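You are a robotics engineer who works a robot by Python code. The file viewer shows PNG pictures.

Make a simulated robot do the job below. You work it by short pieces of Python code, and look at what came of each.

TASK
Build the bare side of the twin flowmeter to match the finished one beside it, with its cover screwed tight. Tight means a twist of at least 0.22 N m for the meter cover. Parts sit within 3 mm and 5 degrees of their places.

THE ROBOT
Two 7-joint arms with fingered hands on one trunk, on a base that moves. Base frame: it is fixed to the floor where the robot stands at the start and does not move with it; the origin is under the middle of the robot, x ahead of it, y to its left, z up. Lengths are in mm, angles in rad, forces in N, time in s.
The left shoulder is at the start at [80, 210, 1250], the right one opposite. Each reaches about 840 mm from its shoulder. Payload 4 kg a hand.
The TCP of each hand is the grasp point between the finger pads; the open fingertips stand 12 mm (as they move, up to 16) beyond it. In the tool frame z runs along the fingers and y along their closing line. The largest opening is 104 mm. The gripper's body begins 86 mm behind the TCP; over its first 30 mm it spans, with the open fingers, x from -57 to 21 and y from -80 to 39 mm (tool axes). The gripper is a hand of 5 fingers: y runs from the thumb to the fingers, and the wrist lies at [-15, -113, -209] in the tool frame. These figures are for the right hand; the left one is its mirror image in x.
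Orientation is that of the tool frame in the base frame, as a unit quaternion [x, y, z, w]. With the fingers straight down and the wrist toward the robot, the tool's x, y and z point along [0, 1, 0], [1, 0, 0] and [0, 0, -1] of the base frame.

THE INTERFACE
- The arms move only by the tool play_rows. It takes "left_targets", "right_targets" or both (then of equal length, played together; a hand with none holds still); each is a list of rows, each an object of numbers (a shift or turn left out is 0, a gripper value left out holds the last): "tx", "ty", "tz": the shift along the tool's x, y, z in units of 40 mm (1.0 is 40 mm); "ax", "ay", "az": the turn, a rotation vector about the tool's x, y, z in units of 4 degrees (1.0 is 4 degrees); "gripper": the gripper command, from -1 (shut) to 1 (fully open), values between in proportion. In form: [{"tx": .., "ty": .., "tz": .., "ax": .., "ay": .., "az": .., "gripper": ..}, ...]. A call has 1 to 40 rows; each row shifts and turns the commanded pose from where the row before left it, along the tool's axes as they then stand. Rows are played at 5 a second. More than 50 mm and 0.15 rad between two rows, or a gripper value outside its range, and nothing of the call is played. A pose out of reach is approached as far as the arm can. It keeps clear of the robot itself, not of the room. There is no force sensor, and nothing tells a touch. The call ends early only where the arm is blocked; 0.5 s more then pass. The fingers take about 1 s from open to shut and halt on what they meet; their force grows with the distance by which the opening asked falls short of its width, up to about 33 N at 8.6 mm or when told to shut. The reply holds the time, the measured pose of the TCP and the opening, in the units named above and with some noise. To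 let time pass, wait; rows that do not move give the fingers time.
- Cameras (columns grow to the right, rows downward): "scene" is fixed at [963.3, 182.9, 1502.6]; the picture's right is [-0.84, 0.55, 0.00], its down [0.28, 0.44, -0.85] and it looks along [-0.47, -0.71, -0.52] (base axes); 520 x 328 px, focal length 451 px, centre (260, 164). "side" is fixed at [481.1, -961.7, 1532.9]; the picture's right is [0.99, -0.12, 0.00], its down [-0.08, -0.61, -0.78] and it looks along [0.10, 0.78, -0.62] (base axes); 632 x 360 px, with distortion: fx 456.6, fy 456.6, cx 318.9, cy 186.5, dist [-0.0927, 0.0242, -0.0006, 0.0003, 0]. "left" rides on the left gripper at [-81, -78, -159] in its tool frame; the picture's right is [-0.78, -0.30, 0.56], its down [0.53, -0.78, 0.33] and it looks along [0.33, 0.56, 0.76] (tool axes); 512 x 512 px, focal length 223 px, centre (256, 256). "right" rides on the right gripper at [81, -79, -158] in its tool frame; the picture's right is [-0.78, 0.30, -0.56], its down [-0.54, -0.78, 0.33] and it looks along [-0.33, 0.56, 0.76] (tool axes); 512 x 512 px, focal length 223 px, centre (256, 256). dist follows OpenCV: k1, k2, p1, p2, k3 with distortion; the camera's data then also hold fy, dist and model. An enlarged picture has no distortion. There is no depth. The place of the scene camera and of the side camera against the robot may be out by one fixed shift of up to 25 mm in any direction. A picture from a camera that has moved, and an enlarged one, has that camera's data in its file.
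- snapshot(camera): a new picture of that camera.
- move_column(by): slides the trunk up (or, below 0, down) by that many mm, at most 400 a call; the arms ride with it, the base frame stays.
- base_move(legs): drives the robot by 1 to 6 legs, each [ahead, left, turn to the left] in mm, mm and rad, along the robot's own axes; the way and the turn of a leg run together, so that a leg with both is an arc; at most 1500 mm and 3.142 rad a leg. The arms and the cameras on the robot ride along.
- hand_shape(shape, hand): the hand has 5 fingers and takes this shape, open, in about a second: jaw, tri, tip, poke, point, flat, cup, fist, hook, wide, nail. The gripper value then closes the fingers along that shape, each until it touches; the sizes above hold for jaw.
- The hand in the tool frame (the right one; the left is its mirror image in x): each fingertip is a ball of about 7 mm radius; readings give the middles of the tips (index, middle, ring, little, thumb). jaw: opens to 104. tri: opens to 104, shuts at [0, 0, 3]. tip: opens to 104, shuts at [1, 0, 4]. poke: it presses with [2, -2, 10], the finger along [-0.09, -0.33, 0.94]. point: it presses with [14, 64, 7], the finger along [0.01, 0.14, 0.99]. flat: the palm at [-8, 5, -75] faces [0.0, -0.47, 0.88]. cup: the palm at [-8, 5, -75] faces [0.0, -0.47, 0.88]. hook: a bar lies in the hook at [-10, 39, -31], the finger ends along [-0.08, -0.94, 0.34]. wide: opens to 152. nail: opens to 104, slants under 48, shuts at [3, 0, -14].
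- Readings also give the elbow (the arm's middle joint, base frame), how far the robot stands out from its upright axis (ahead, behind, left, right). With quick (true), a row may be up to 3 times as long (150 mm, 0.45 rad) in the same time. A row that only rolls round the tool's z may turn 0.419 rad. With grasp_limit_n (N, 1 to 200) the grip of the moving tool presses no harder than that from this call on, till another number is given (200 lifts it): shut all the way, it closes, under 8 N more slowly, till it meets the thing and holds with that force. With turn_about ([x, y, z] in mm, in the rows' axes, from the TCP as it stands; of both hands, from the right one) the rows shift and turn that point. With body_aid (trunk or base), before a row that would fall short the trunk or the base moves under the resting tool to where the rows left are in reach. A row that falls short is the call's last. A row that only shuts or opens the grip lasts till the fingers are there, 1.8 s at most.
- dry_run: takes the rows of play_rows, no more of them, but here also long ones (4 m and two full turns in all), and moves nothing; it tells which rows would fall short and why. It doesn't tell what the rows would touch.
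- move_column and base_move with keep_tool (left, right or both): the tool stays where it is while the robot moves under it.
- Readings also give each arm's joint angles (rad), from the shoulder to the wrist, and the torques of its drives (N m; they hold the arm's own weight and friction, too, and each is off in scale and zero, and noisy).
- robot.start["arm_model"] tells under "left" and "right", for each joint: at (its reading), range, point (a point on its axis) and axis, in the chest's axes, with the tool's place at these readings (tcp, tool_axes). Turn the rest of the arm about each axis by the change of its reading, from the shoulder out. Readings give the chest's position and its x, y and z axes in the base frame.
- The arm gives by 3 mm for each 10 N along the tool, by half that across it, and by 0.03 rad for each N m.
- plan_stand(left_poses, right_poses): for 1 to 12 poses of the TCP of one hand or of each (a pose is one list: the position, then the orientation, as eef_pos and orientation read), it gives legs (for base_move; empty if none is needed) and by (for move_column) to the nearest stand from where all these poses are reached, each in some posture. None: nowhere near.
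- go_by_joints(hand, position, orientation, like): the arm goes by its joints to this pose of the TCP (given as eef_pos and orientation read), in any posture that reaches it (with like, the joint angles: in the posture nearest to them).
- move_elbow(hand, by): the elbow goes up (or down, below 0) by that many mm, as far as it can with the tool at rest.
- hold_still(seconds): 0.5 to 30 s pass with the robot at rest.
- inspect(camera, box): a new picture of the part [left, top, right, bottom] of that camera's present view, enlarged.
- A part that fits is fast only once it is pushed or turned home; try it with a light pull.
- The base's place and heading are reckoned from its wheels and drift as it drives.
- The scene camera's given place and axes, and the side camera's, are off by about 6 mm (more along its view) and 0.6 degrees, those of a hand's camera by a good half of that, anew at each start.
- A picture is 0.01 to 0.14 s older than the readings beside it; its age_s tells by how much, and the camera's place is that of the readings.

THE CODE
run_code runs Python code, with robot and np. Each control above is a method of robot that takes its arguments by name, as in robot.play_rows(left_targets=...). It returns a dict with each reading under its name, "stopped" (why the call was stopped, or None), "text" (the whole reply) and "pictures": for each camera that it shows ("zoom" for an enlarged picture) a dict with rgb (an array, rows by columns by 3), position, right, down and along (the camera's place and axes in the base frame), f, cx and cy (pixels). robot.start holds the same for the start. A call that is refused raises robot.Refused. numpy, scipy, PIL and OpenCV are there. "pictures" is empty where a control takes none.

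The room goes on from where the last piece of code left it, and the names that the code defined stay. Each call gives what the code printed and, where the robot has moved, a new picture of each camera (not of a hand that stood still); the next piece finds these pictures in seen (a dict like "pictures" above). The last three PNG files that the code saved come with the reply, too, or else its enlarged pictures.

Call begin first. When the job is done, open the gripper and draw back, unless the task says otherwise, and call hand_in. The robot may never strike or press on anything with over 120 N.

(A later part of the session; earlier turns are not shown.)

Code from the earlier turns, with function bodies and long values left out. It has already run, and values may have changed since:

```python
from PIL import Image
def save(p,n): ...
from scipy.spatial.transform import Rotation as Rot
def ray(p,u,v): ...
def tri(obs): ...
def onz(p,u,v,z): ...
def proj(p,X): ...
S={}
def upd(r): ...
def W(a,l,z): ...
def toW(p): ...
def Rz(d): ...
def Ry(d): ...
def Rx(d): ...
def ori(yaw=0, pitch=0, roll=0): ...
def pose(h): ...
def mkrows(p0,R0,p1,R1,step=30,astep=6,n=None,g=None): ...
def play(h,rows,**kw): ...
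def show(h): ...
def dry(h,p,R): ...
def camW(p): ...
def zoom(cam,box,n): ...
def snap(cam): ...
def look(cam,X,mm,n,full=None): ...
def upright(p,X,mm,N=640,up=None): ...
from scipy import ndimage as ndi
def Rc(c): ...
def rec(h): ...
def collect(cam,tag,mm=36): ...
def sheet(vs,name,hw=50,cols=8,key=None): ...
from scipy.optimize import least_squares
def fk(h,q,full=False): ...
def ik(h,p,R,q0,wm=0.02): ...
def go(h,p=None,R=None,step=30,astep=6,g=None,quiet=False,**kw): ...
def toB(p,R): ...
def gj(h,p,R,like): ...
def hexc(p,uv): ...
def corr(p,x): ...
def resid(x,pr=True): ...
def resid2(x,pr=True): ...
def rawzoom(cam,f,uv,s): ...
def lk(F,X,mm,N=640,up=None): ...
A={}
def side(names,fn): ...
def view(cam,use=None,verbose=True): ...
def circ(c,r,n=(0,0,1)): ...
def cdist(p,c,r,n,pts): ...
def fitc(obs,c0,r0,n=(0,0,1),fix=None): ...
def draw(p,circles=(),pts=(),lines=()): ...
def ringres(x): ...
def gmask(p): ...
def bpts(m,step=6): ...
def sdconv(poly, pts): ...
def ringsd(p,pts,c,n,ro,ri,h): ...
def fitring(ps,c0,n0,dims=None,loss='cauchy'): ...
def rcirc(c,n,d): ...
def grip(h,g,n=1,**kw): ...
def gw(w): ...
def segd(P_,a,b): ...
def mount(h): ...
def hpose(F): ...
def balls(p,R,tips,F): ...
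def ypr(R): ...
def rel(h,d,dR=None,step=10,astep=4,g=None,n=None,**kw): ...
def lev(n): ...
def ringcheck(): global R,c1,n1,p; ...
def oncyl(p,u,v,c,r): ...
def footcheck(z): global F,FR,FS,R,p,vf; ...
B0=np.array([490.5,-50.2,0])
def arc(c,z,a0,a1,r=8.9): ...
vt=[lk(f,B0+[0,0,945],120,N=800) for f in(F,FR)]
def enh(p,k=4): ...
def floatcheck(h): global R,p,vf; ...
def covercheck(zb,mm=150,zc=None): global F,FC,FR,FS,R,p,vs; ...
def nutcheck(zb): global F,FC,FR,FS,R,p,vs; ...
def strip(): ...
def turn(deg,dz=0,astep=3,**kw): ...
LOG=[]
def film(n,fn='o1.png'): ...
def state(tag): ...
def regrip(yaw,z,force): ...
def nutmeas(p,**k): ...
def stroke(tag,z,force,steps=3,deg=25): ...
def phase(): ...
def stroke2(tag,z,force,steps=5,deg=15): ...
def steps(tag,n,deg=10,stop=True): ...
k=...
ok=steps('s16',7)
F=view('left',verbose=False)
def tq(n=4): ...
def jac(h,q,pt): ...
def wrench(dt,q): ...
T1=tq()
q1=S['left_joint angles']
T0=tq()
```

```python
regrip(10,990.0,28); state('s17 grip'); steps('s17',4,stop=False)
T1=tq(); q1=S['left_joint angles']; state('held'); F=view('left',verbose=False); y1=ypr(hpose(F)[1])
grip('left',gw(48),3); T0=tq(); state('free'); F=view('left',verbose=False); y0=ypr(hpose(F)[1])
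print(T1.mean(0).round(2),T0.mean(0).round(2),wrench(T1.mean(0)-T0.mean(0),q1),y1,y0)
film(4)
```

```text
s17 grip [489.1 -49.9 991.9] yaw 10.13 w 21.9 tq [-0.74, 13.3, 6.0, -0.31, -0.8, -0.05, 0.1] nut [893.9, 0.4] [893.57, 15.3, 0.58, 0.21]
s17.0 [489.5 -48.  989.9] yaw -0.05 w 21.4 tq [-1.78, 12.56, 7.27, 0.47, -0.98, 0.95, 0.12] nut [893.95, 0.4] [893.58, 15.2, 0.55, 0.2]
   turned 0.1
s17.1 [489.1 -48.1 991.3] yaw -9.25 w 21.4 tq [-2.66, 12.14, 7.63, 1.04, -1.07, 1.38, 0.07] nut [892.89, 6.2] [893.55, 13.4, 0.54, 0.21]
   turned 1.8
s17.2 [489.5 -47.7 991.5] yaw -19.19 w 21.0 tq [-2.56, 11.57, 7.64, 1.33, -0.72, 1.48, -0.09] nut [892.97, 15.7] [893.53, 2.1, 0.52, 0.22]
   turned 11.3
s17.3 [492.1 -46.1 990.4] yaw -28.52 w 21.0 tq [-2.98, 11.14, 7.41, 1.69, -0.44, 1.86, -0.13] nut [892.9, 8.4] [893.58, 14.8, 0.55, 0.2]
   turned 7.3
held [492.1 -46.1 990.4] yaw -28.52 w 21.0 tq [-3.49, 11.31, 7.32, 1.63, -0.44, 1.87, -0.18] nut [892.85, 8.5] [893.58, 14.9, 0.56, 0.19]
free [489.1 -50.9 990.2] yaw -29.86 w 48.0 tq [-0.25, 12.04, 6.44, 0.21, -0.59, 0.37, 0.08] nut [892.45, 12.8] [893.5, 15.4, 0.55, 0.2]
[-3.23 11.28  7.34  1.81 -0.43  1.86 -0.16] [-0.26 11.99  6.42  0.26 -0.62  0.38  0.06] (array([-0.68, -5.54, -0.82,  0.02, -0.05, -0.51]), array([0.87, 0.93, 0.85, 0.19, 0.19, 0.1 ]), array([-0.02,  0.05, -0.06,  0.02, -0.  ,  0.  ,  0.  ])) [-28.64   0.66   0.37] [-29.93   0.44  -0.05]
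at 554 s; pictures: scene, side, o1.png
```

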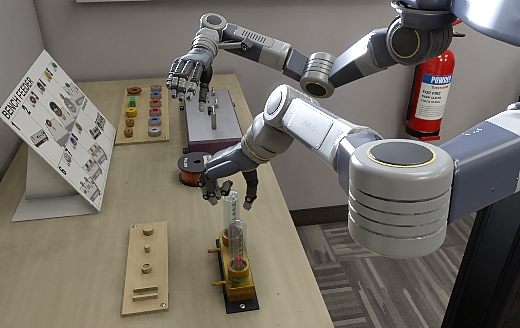

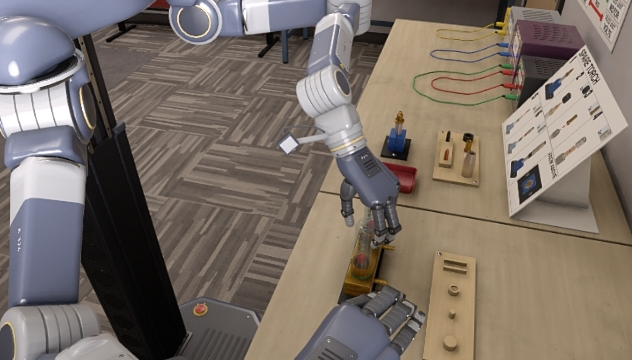

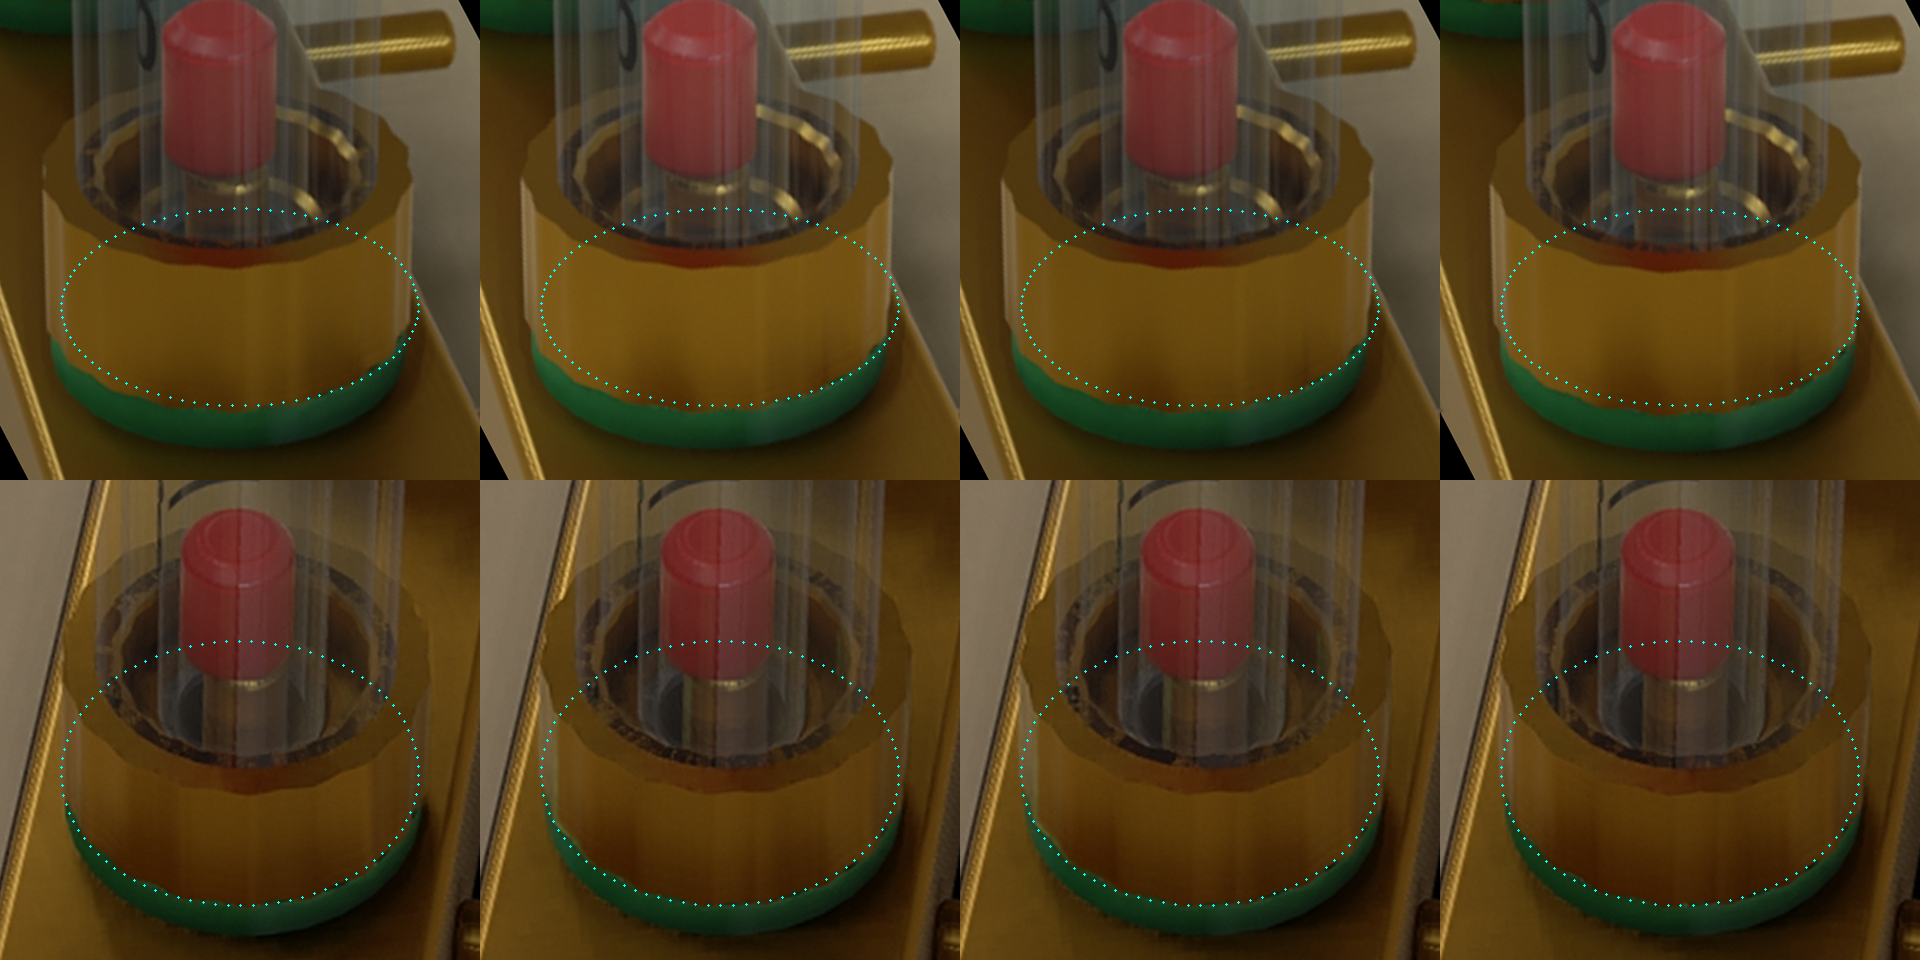

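```python
rel('left',[0,0,80],step=12,grasp_limit_n=200)
go('left',[470,-20,1110],ori(-10,20),step=20,astep=4)
go('left',[450,50,1075],ori(-10,42),step=20,astep=4); upd(robot.hold_still(seconds=0.7))
F=view('left'); FR=view('right'); DC=np.array([488.9,39.5,0])
v1=lk(F,DC+[0,0,950],140,N=800); v2=lk(F,B0+[0,0,950],140,N=800)
mk=lambda c:[(c+[0,0,893.7],19.5),(c+[0,0,999.8],16),(c+[0,0,929.4],6)]
side([draw(v1,mk(DC)),draw(v2,mk(B0))],'o1.png')
side([lk(F,[490,-5,945],210,N=900)],'o2.png')
side([draw(lk(FR,DC+[0,0,950],140,N=700),mk(DC)),draw(lk(FR,B0+[0,0,950],140,N=700),mk(B0))],'o3.png')
```

```text
left W [ 470.4  -20.2 1108.2] ypr [-10.13  20.     0.05] w 48.0 q [0.305, 1.785, -1.614, 2.026, 0.74, -1.459, 1.656] elb [ 352.  321. 1309.]
left W [ 451.6   49.9 1074.1] ypr [-10.04  41.99  -0.24] w 48.0 q [0.443, 1.637, -2.121, 2.309, -0.098, -1.642, 2.044] elb [ 340.  355. 1276.]
left reg ['s2', 's3', 's4'] [-0.55  0.72 -1.2  -0.03 -0.02  0.05] res [-0.02 -0.02 -0.02  0.    0.02  0.04]
right reg ['s1', 's2', 's4'] [ 0.42 -0.18 -1.    0.01 -0.03  0.04] res [-0.07 -0.03  0.06  0.12  0.02 -0.06]
at 560 s; pictures: scene, left, side, o1.png, o2.png, o3.png
```

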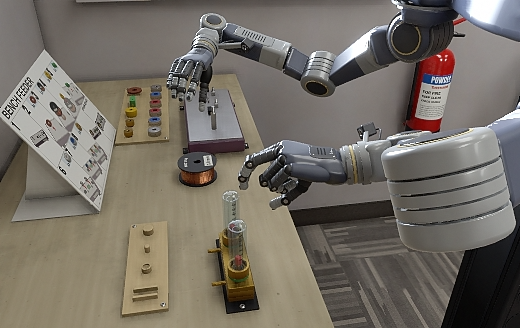

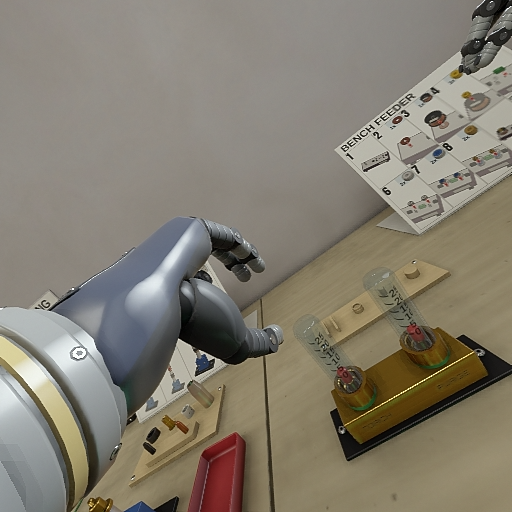

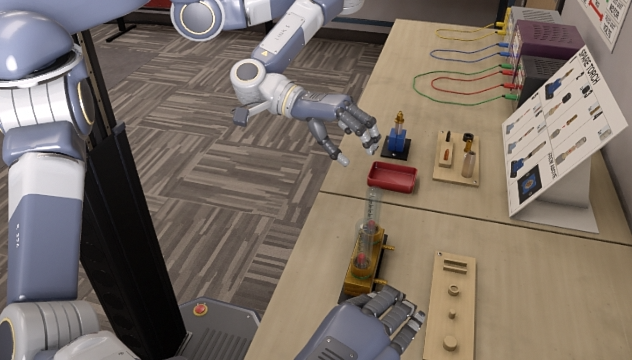

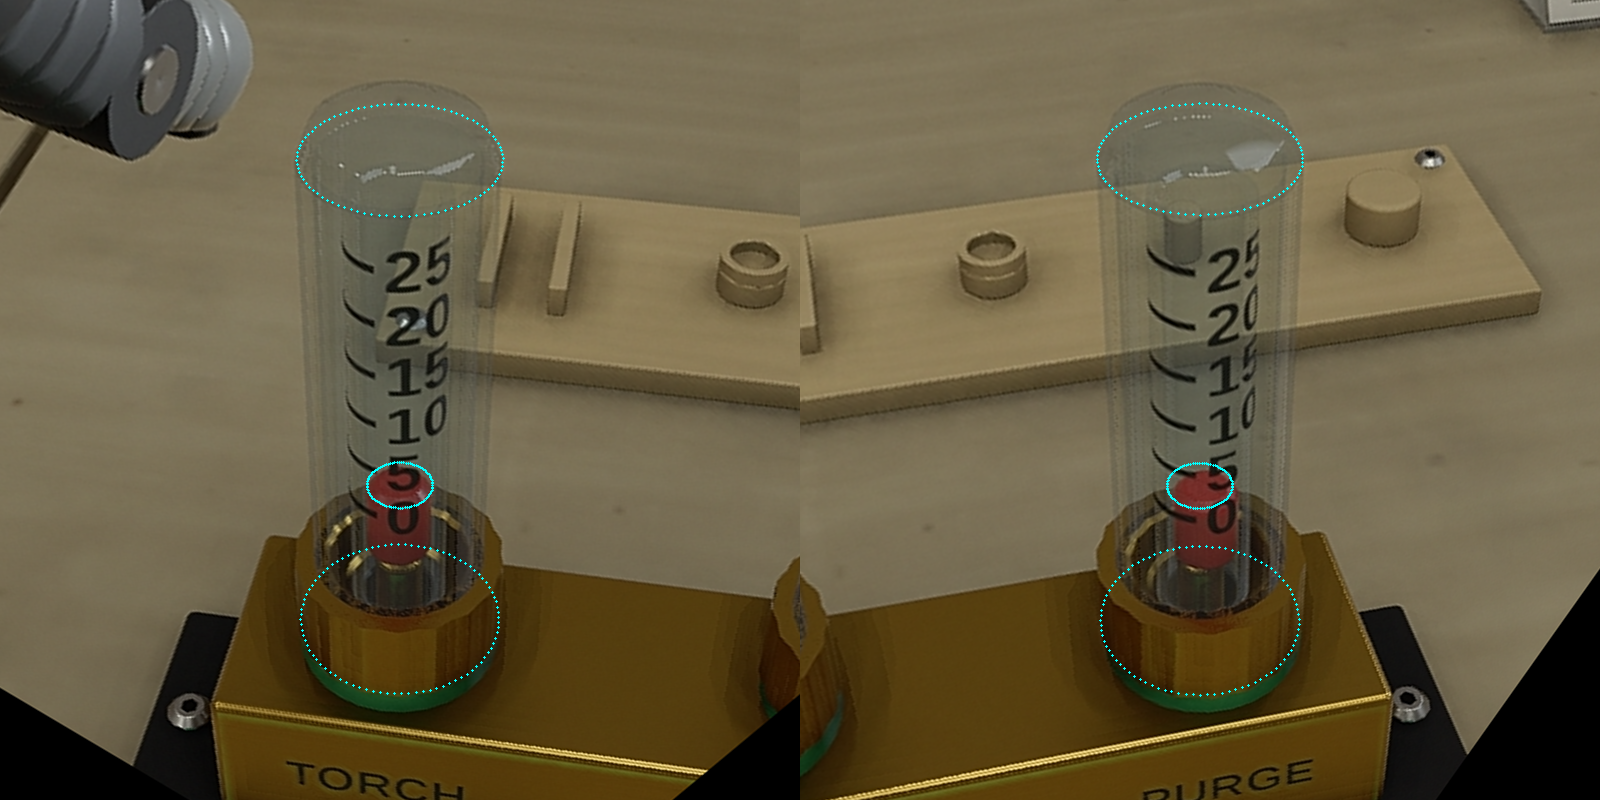

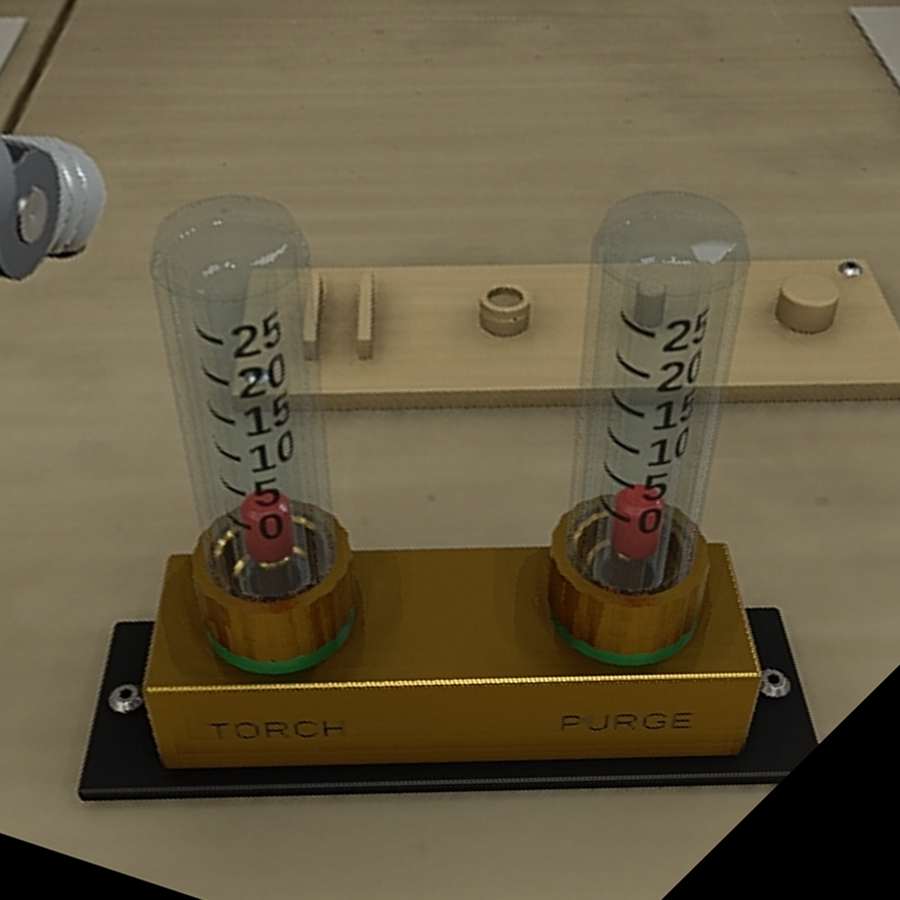

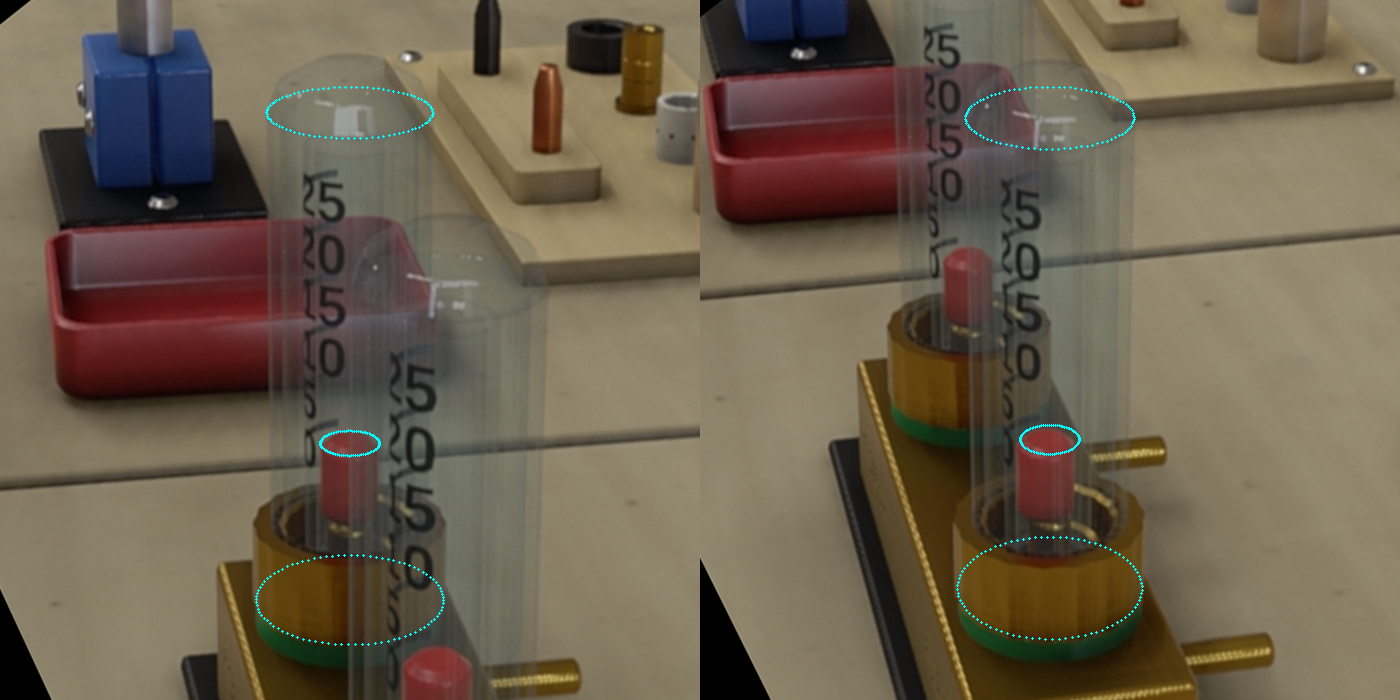

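```python
print([oncyl(v1,u,v,DC,9) for u,v in[(374,270),(375,327),(375,378),(376,427)]])
print([oncyl(v2,u,v,B0+[-.7,-.3,0],9) for u,v in[(392,271),(394,328),(395,381),(396,429)]])
go('left',[450,120,1170],ori(-10,30),step=20,astep=4)
go('left',[420,260,1200],ori(-10,25),step=25,astep=4,g=1)
go('right',[470,-360,1190],ori(45,25),step=20,astep=4,g=1)
upd(robot.hold_still(seconds=1.0))
zoom('side',[320,170,420,320],'end')
```

```text
[(163.9, 984.1), (164.2, 972.6), (163.5, 961.8), (163.9, 950.8)]
[(156.8, 984.8), (158.7, 973.4), (159.6, 962.3), (160.5, 951.7)]
left W [ 447.   119.5 1171.7] ypr [-10.15  30.14   0.11] w 48.0 q [0.993, 1.737, -1.309, 2.398, 0.735, -1.302, 1.395] elb [ 225.  469. 1282.]
left W [ 419.4  260.3 1198.4] ypr [-9.99 25.01 -0.  ] w 94.6 q [1.698, 1.606, -1.08, 2.327, 1.379, -0.955, 0.616] elb [  22.  508. 1251.]
right W [ 473.5 -360.1 1190.1] ypr [45.01 24.89  0.24] w 103.7 q [1.295, 1.159, -0.67, 1.517, 1.778, -1.578, -0.665] elb [ 144. -471. 1114.]
at 568 s; pictures: scene, right, left, side, end.png
```

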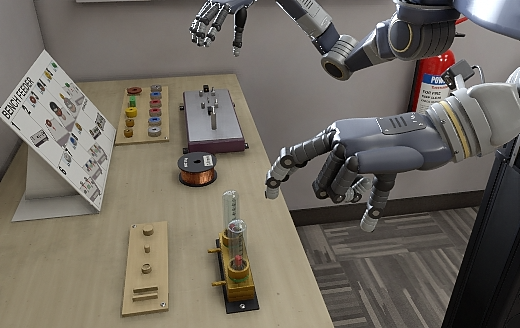

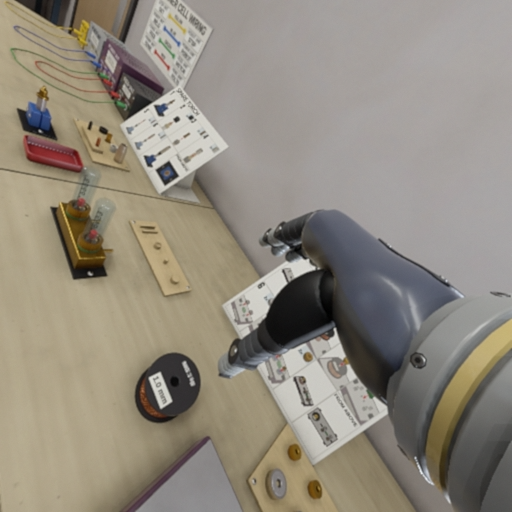

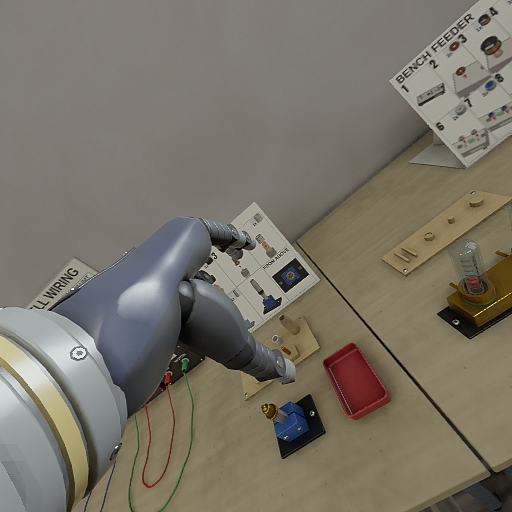

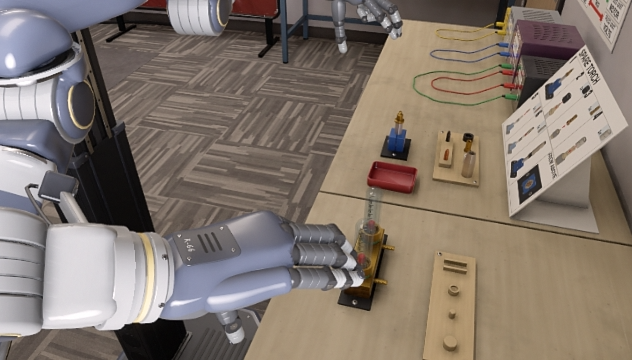

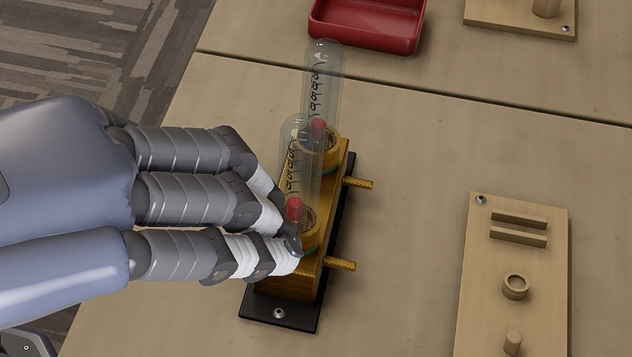

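```python
go('left',[450,130,1150],ori(-10,35),step=25,astep=4,g=gw(30))
VV={}
for nm,c in(('done',DC),('new',B0)):
    go('left',[c[0]-40,c[1]+50,1080],ori(-10,42),step=20,astep=4); upd(robot.hold_still(seconds=0.7))
    F=view('left'); VV[nm]=lk(F,c+[0,0,965],60,N=900); print(nm,(F['position']-c).round(1))
side([enh(VV['done'],3),enh(VV['new'],3)],'o1.png')
```

```text
left W [ 449.4  132.1 1149.3] ypr [-9.9  34.71 -0.25] w 28.7 q [1.049, 1.475, -1.492, 2.456, 0.372, -1.288, 1.339] elb [ 210.  479. 1223.]
left W [ 451.1   88.3 1080.4] ypr [-9.74 42.11  0.14] w 28.9 q [0.873, 1.204, -1.977, 2.368, -0.349, -1.407, 1.539] elb [ 247.  442. 1152.]
left reg ['s1', 's2', 's3'] [ 0.2   0.8  -0.66 -0.14 -0.01  0.05] res [-0.05 -0.05  0.01  0.03  0.05  0.03]
done [-215.1   -5.3 1146.9]
left W [ 4.4780e+02 -8.0000e-01  1.0806e+03] ypr [-1.014e+01  4.185e+01  2.000e-02] w 28.9 q [0.412, 1.082, -1.784, 2.208, -0.332, -1.66, 1.454] elb [ 316.  333. 1114.]
left reg ['s1', 's2', 's4'] [-0.25  0.91  0.31 -0.04 -0.04  0.09] res [ 0.01 -0.02 -0.02  0.02 -0.01  0.02]
new [-219.7   -3.4 1146.7]
at 577 s; pictures: scene, left, side, o1.png
```

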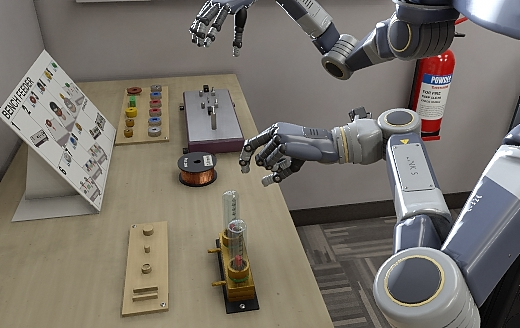

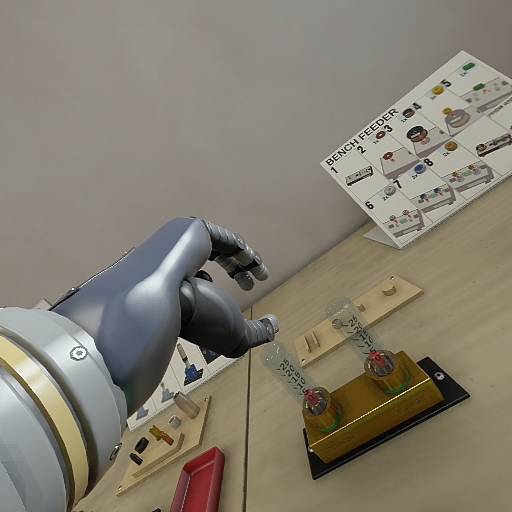

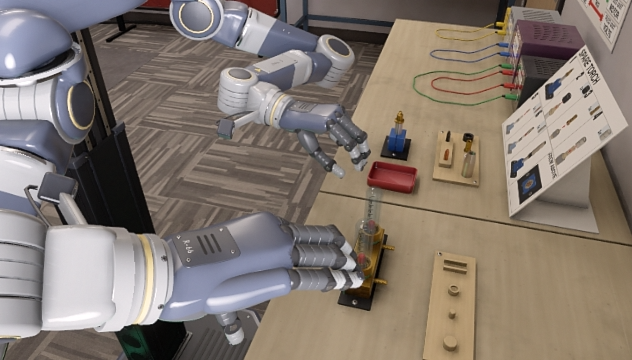

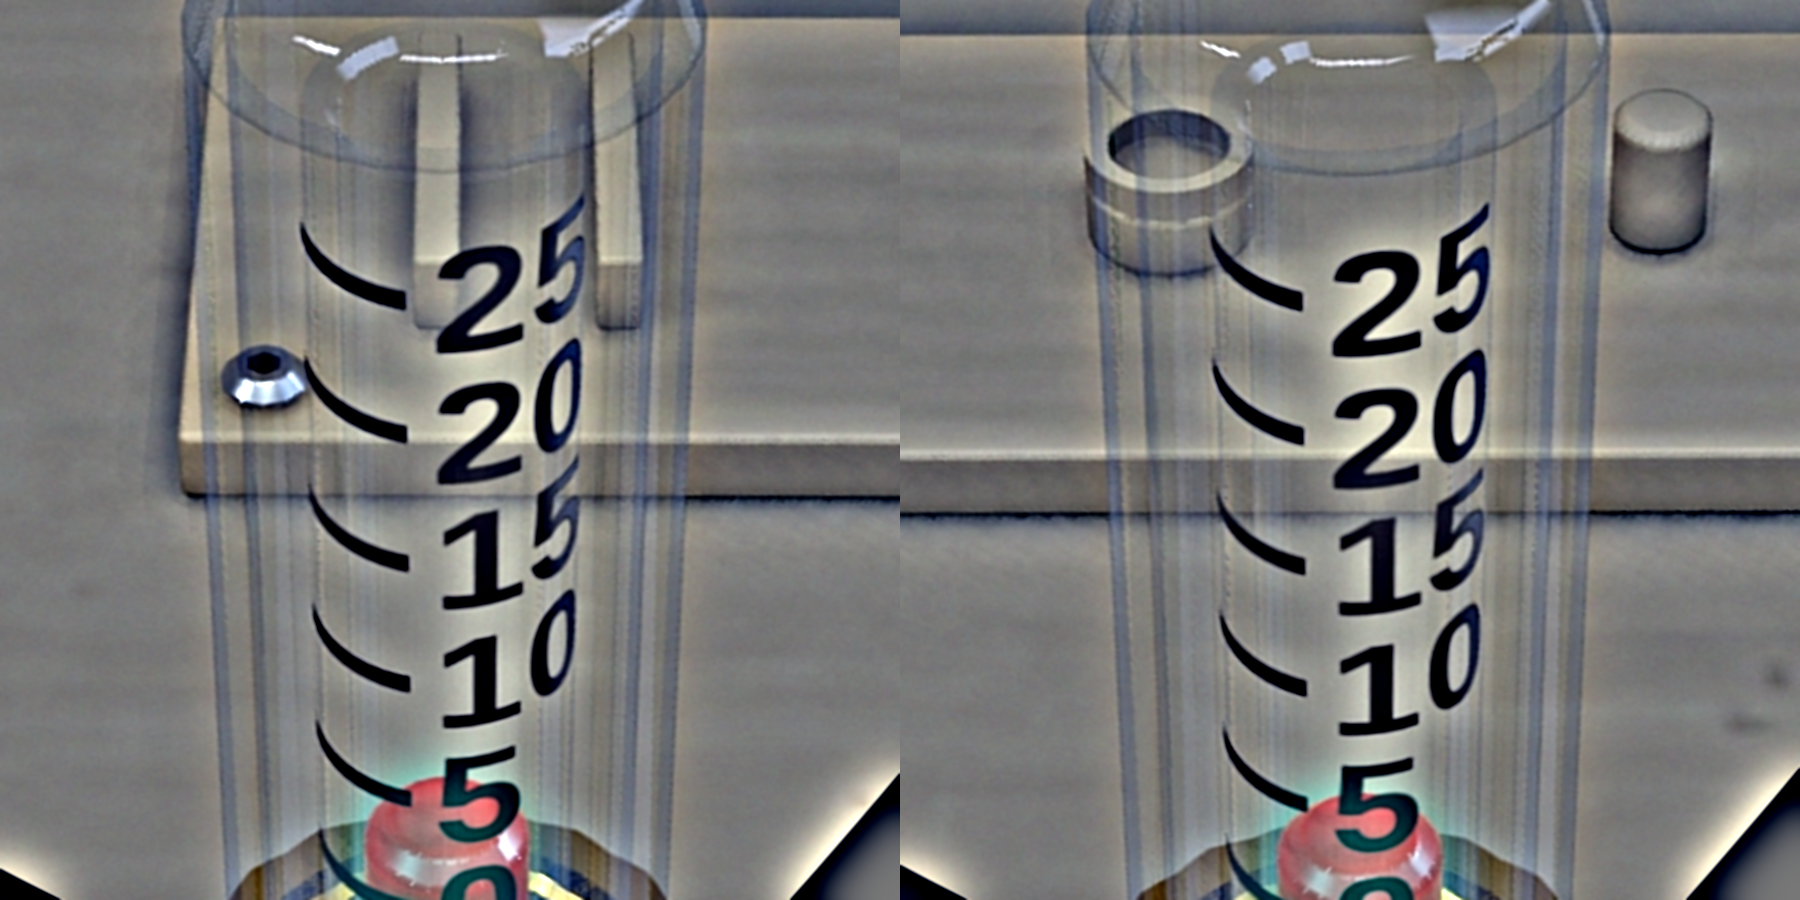

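```python
from scipy.optimize import minimize
def ink(p):
    g=p['rgb'].astype(float).mean(2); sc=p['f']/np.linalg.norm(np.array([490,0,965.])-p['position'])
    bg=ndi.grey_closing(ndi.gaussian_filter(g,1),size=(int(2.2*sc)|1,)*2)
    return ndi.gaussian_filter(np.clip((1-g/np.maximum(bg,1)-0.2)/0.4,0,1),0.12*sc)
def unwrap(p,I,c,th,zz,R=9.05,tilt=(0,0)):
    T,Zz=np.meshgrid(np.radians(th),zz); X=np.stack([c[0]+R*np.cos(T)+tilt[0]*(Zz-965),c[1]+R*np.sin(T)+tilt[1]*(Zz-965),Zz+c[2]],-1)
    uv=proj(p,X.reshape(-1,3)); return ndi.map_coordinates(I,[uv[:,1]-.5,uv[:,0]-.5],order=1).reshape(T.shape)
def relyaw(pd,pn,cd,th,zz,R=9.05):
    Id,In=ink(pd),ink(pn); Td=unwrap(pd,Id,cd,th,zz,R)
    def rs(x): return (unwrap(pn,In,np.array([489.8,-50.2+x[1],x[2]]),th+x[0],zz,R,(0,x[3]/100))-Td).ravel()
    best=min((least_squares(rs,[y,l,0,0],diff_step=None,x_scale=[2,.3,.3,.5]) for y in(-5,0) for l in(-.5,0)),key=lambda s:s.cost)
    return best,Td,Td+best.fun.reshape(Td.shape)
th=np.arange(105,255,1.); zz=np.arange(988,945,-0.15)
for dl in(0,0.2,0.4):
  for R_ in(9.0,9.2):
    s,Td,Tn=relyaw(VV['done'],VV['new'],np.array([488.9,39.5+dl,0]),th,zz,R_); print(dl,R_,s.x.round(2),round(s.cost,1))
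Image.fromarray((np.stack([Td,Tn,Tn],-1)*255).clip(0,255).astype(np.uint8)).resize((600,1140)).save('o1.png')
def col(p,rows):
    g=ndi.gaussian_filter(p['rgb'].astype(float).mean(2),1); return g[rows].mean(0)
import PIL.ImageDraw
a=VV['done']['rgb'][430:760,280:620]; b=VV['new']['rgb'][434:764,280:620]
Image.fromarray(np.vstack([a,b])).resize((1020,1980),Image.BICUBIC).point(lambda v:min(255,v*2)).save('o2.png')
```

```text
0 9.0 [-5.34 -0.54  0.   -0.1 ] 74.3
0 9.2 [-5.35 -0.56 -0.   -0.07] 72.9
0.2 9.0 [-5.41 -0.33  0.03 -0.09] 70.7
0.2 9.2 [-5.49 -0.37  0.02 -0.09] 70.8
0.4 9.0 [-5.5  -0.13  0.06 -0.07] 79.3
0.4 9.2 [-5.65 -0.18  0.05 -0.11] 89.9
at 577 s; pictures: o1.png, o2.png
```

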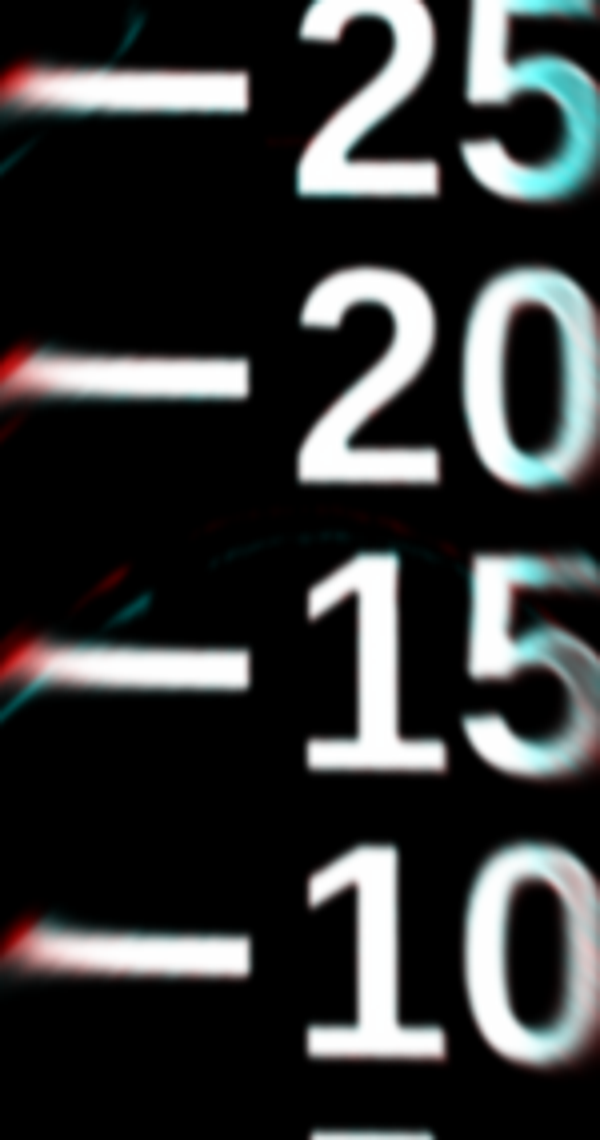

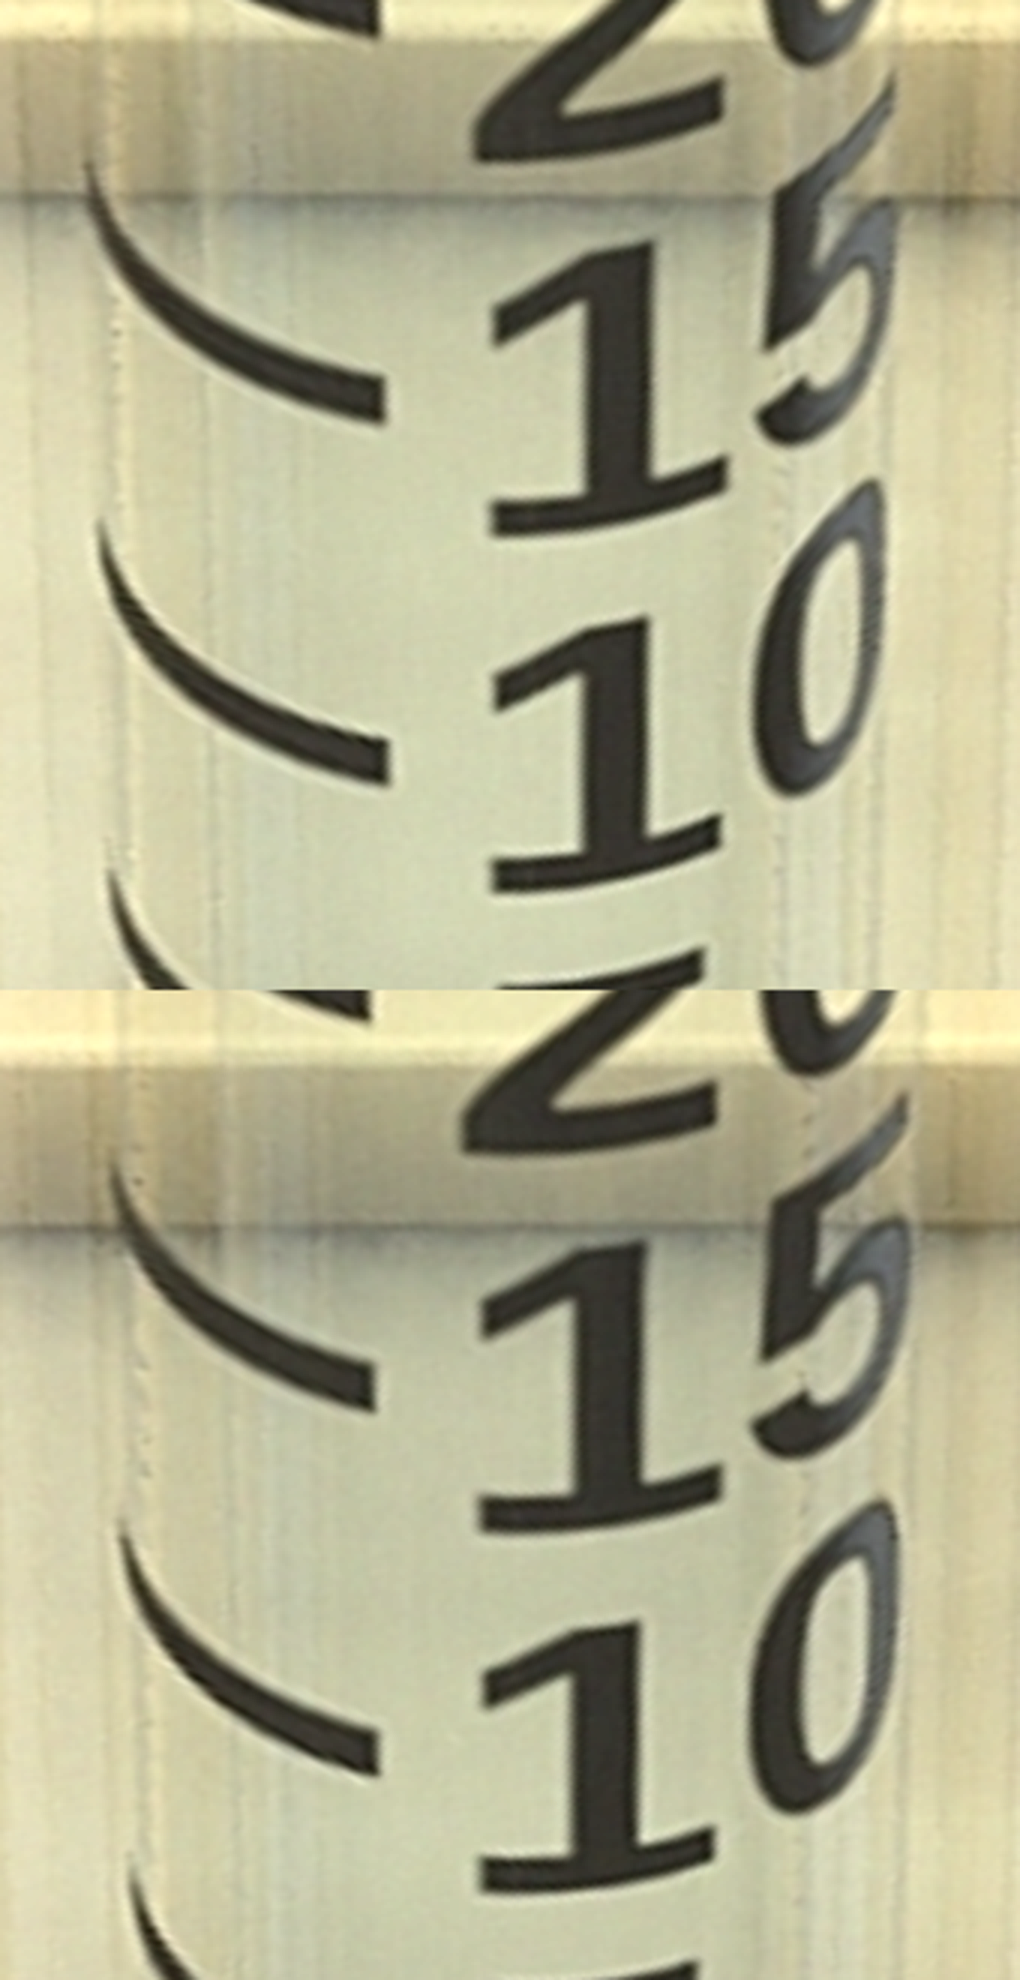

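```python
def relyaw2(pn,c0,th,zz,dz=0,pd=None):
    pd=VV['done'] if pd is None else pd
    Td=unwrap(pd,ink(pd),np.array([488.9,39.65,0]),th,zz); In=ink(pn)
    v=np.array([c0[0],c0[1],965+dz])-pn['position']; e=np.array([-v[1],v[0],0])/np.hypot(v[0],v[1])
    def rs(x): return (unwrap(pn,In,np.array([c0[0],c0[1],dz+x[2]])+e*x[1],th+x[0],zz,9.05,e[:2]*x[3]/100)-Td).ravel()
    b=min((least_squares(rs,[y,l,0,0],x_scale=[2,.3,.3,.5]) for y in(-5,0,5) for l in(-.5,0,.5)),key=lambda s:s.cost)
    return b.x.round(2),round(b.cost,1)
th=np.arange(115,240,1.)
print('new, front',relyaw2(VV['new'],[489.8,-50.5],th,zz))
print('new, v2',relyaw2(v2,[489.8,-50.5],th,zz))
print('new, before cover',relyaw2(vt[0],[489.8,-50.5],th,zz))
print('done, v1',relyaw2(v1,[488.9,39.6],th,zz),'d3',relyaw2(A['d3'],[488.9,39.6],th,zz))
print('on board',relyaw2(A['t5'],[660.9,-82.35],np.arange(115,220,1.),zz,dz=-31.4),relyaw2(A['tube4'],[660.9,-82.35],np.arange(150,250,1.),zz,dz=-31.4))
```

```text
new, front (array([-5.47, -0.1 ,  0.03, -0.07]), np.float64(25.9))
new, v2 (array([-5.71, -0.17, -0.03, -0.1 ]), np.float64(58.2))
new, before cover (array([-4.84,  0.28, -0.23,  0.05]), np.float64(56.9))
done, v1 (array([ 0.15,  0.01, -0.36, -0.12]), np.float64(55.4)) d3 (array([0.28, 0.13, 0.13, 0.23]), np.float64(87.0))
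on board (array([-0.72, -0.07,  0.45,  0.23]), np.float64(58.4)) (array([0.29, 0.64, 0.37, 0.05]), np.float64(190.5))
at 577 s; pictures: none, as the robot has not moved
```

```python
go('right',[540,-320,1075],ori(70,35),step=20,astep=4)
go('left',[470,-20,1100],ori(-15,20),step=20,astep=4,g=gw(48))
upd(robot.move_elbow(hand='left',by=100))
go('left',[490.3,-50.2,1060],ori(-30,0),step=15,astep=4)
go('left',[490.3,-50.2,1030],ori(-45,0),step=10,astep=4); upd(robot.hold_still(seconds=0.5))
F=view('left'); p,R=hpose(F); rel('left',np.array([490.3,-50.2,990])-p,step=8)
FRs=view('right'); FSs=view('side')
def regrip2(yaw,z,force):
    grip('left',gw(48),3)
    go('left',[490.3,-50.2,z],ori(yaw),astep=7,quiet=True); upd(robot.hold_still(seconds=0.5))
    F=view('left',verbose=False); p,R=hpose(F); d=np.array([490.3,-50.2,z])-p
    rel('left',d,dR=ori(yaw)@R.T,n=2); grip('left',gw(36),2)
    grip('left',-1,1,grasp_limit_n=7); grip('left',-1,3,grasp_limit_n=force)
regrip2(-45,990,33); state('u0 grip')
for i in range(6):
    p0=phase(); turn(10,0.04,astep=3.4); upd(robot.hold_still(seconds=0.5)); state('u0.%d'%i); print('   turned',round((phase()-p0+4)%20-4,1))
film(4)
```

```text
right W [ 540.  -319.3 1075.4] ypr [70.02 34.75 -0.09] w 103.7 q [0.991, 1.054, -0.719, 0.976, 1.908, -1.688, -1.33] elb [ 209. -427. 1091.]
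left W [ 472.2  -18.6 1099.1] ypr [-14.95  19.89  -0.09] w 46.3 q [0.316, 1.223, -1.306, 2.047, 0.396, -1.625, 1.148] elb [ 339.  320. 1145.]
left W [ 492.5  -49.9 1058.4] ypr [-29.97   0.14   0.07] w 46.3 q [0.291, 1.559, -1.468, 1.677, 1.066, -1.257, 0.913] elb [ 356.  318. 1240.]
left W [ 488.7  -49.6 1030.4] ypr [-44.91   0.13   0.09] w 46.3 q [0.354, 1.47, -1.491, 1.658, 1.136, -1.098, 0.574] elb [ 352.  333. 1213.]
left reg ['s2', 's3', 's4'] [ 0.43  0.26  0.56  0.08 -0.03 -0.02] res [-0.08 -0.02  0.02 -0.12  0.07  0.27]
right reg ['s1', 's2', 's4'] [ 0.89  0.32 -1.71 -0.01 -0.02 -0.  ] res [-0.08 -0.07  0.06  0.15  0.03 -0.03]
side no screws
u0 grip [490.5 -47.9 988.7] yaw -44.66 w 20.7 tq [-1.38, 11.89, 6.88, 2.57, -0.05, 0.66, 0.15] nut [892.85, 13.5] [893.57, 15.4, 0.53, 0.2]
u0.0 [489.2 -51.  989.1] yaw -35.48 w 19.9 tq [1.47, 12.66, 6.1, 0.51, -0.79, -0.15, 0.15] nut [892.82, 13.9] [893.61, 15.8, 0.53, 0.19]
   turned 0.4
u0.1 [488.7 -51.2 989.7] yaw -25.98 w 21.1 tq [1.4, 12.43, 5.76, 1.3, -0.68, -0.63, 0.17] nut [893.77, 12.1] [893.59, 4.8, 0.5, 0.2]
   turned 9.0
u0.2 [488.5 -51.3 989.6] yaw -14.53 w 17.8 tq [0.66, 11.3, 5.69, 1.55, -0.8, 0.12, -0.11] nut [892.6, 1.9] [893.58, 3.1, 0.5, 0.23]
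   turned -1.7
u0.3 [488.6 -52.1 988.6] yaw -5.81 w 17.7 tq [2.53, 12.99, 5.11, 0.59, -0.79, -1.37, -0.06] nut [893.1, 2.1] [893.58, 3.9, 0.5, 0.23]
   turned 0.8
u0.4 [490.7 -48.6 988.7] yaw 4.97 w 18.9 tq [-1.19, 11.47, 5.6, 2.8, -0.15, 0.11, 0.1] nut [892.04, 8.1] [893.65, 6.5, 0.47, 0.24]
   turned 2.6
u0.5 [490.6 -49.8 989.8] yaw 14.86 w 19.1 tq [-0.35, 11.36, 4.55, 1.92, 0.38, -1.06, -0.12] nut [891.96, 9.1] [893.7, 7.6, 0.48, 0.23]
   turned 1.1
at 603 s; pictures: scene, right, left, side, o1.png
```

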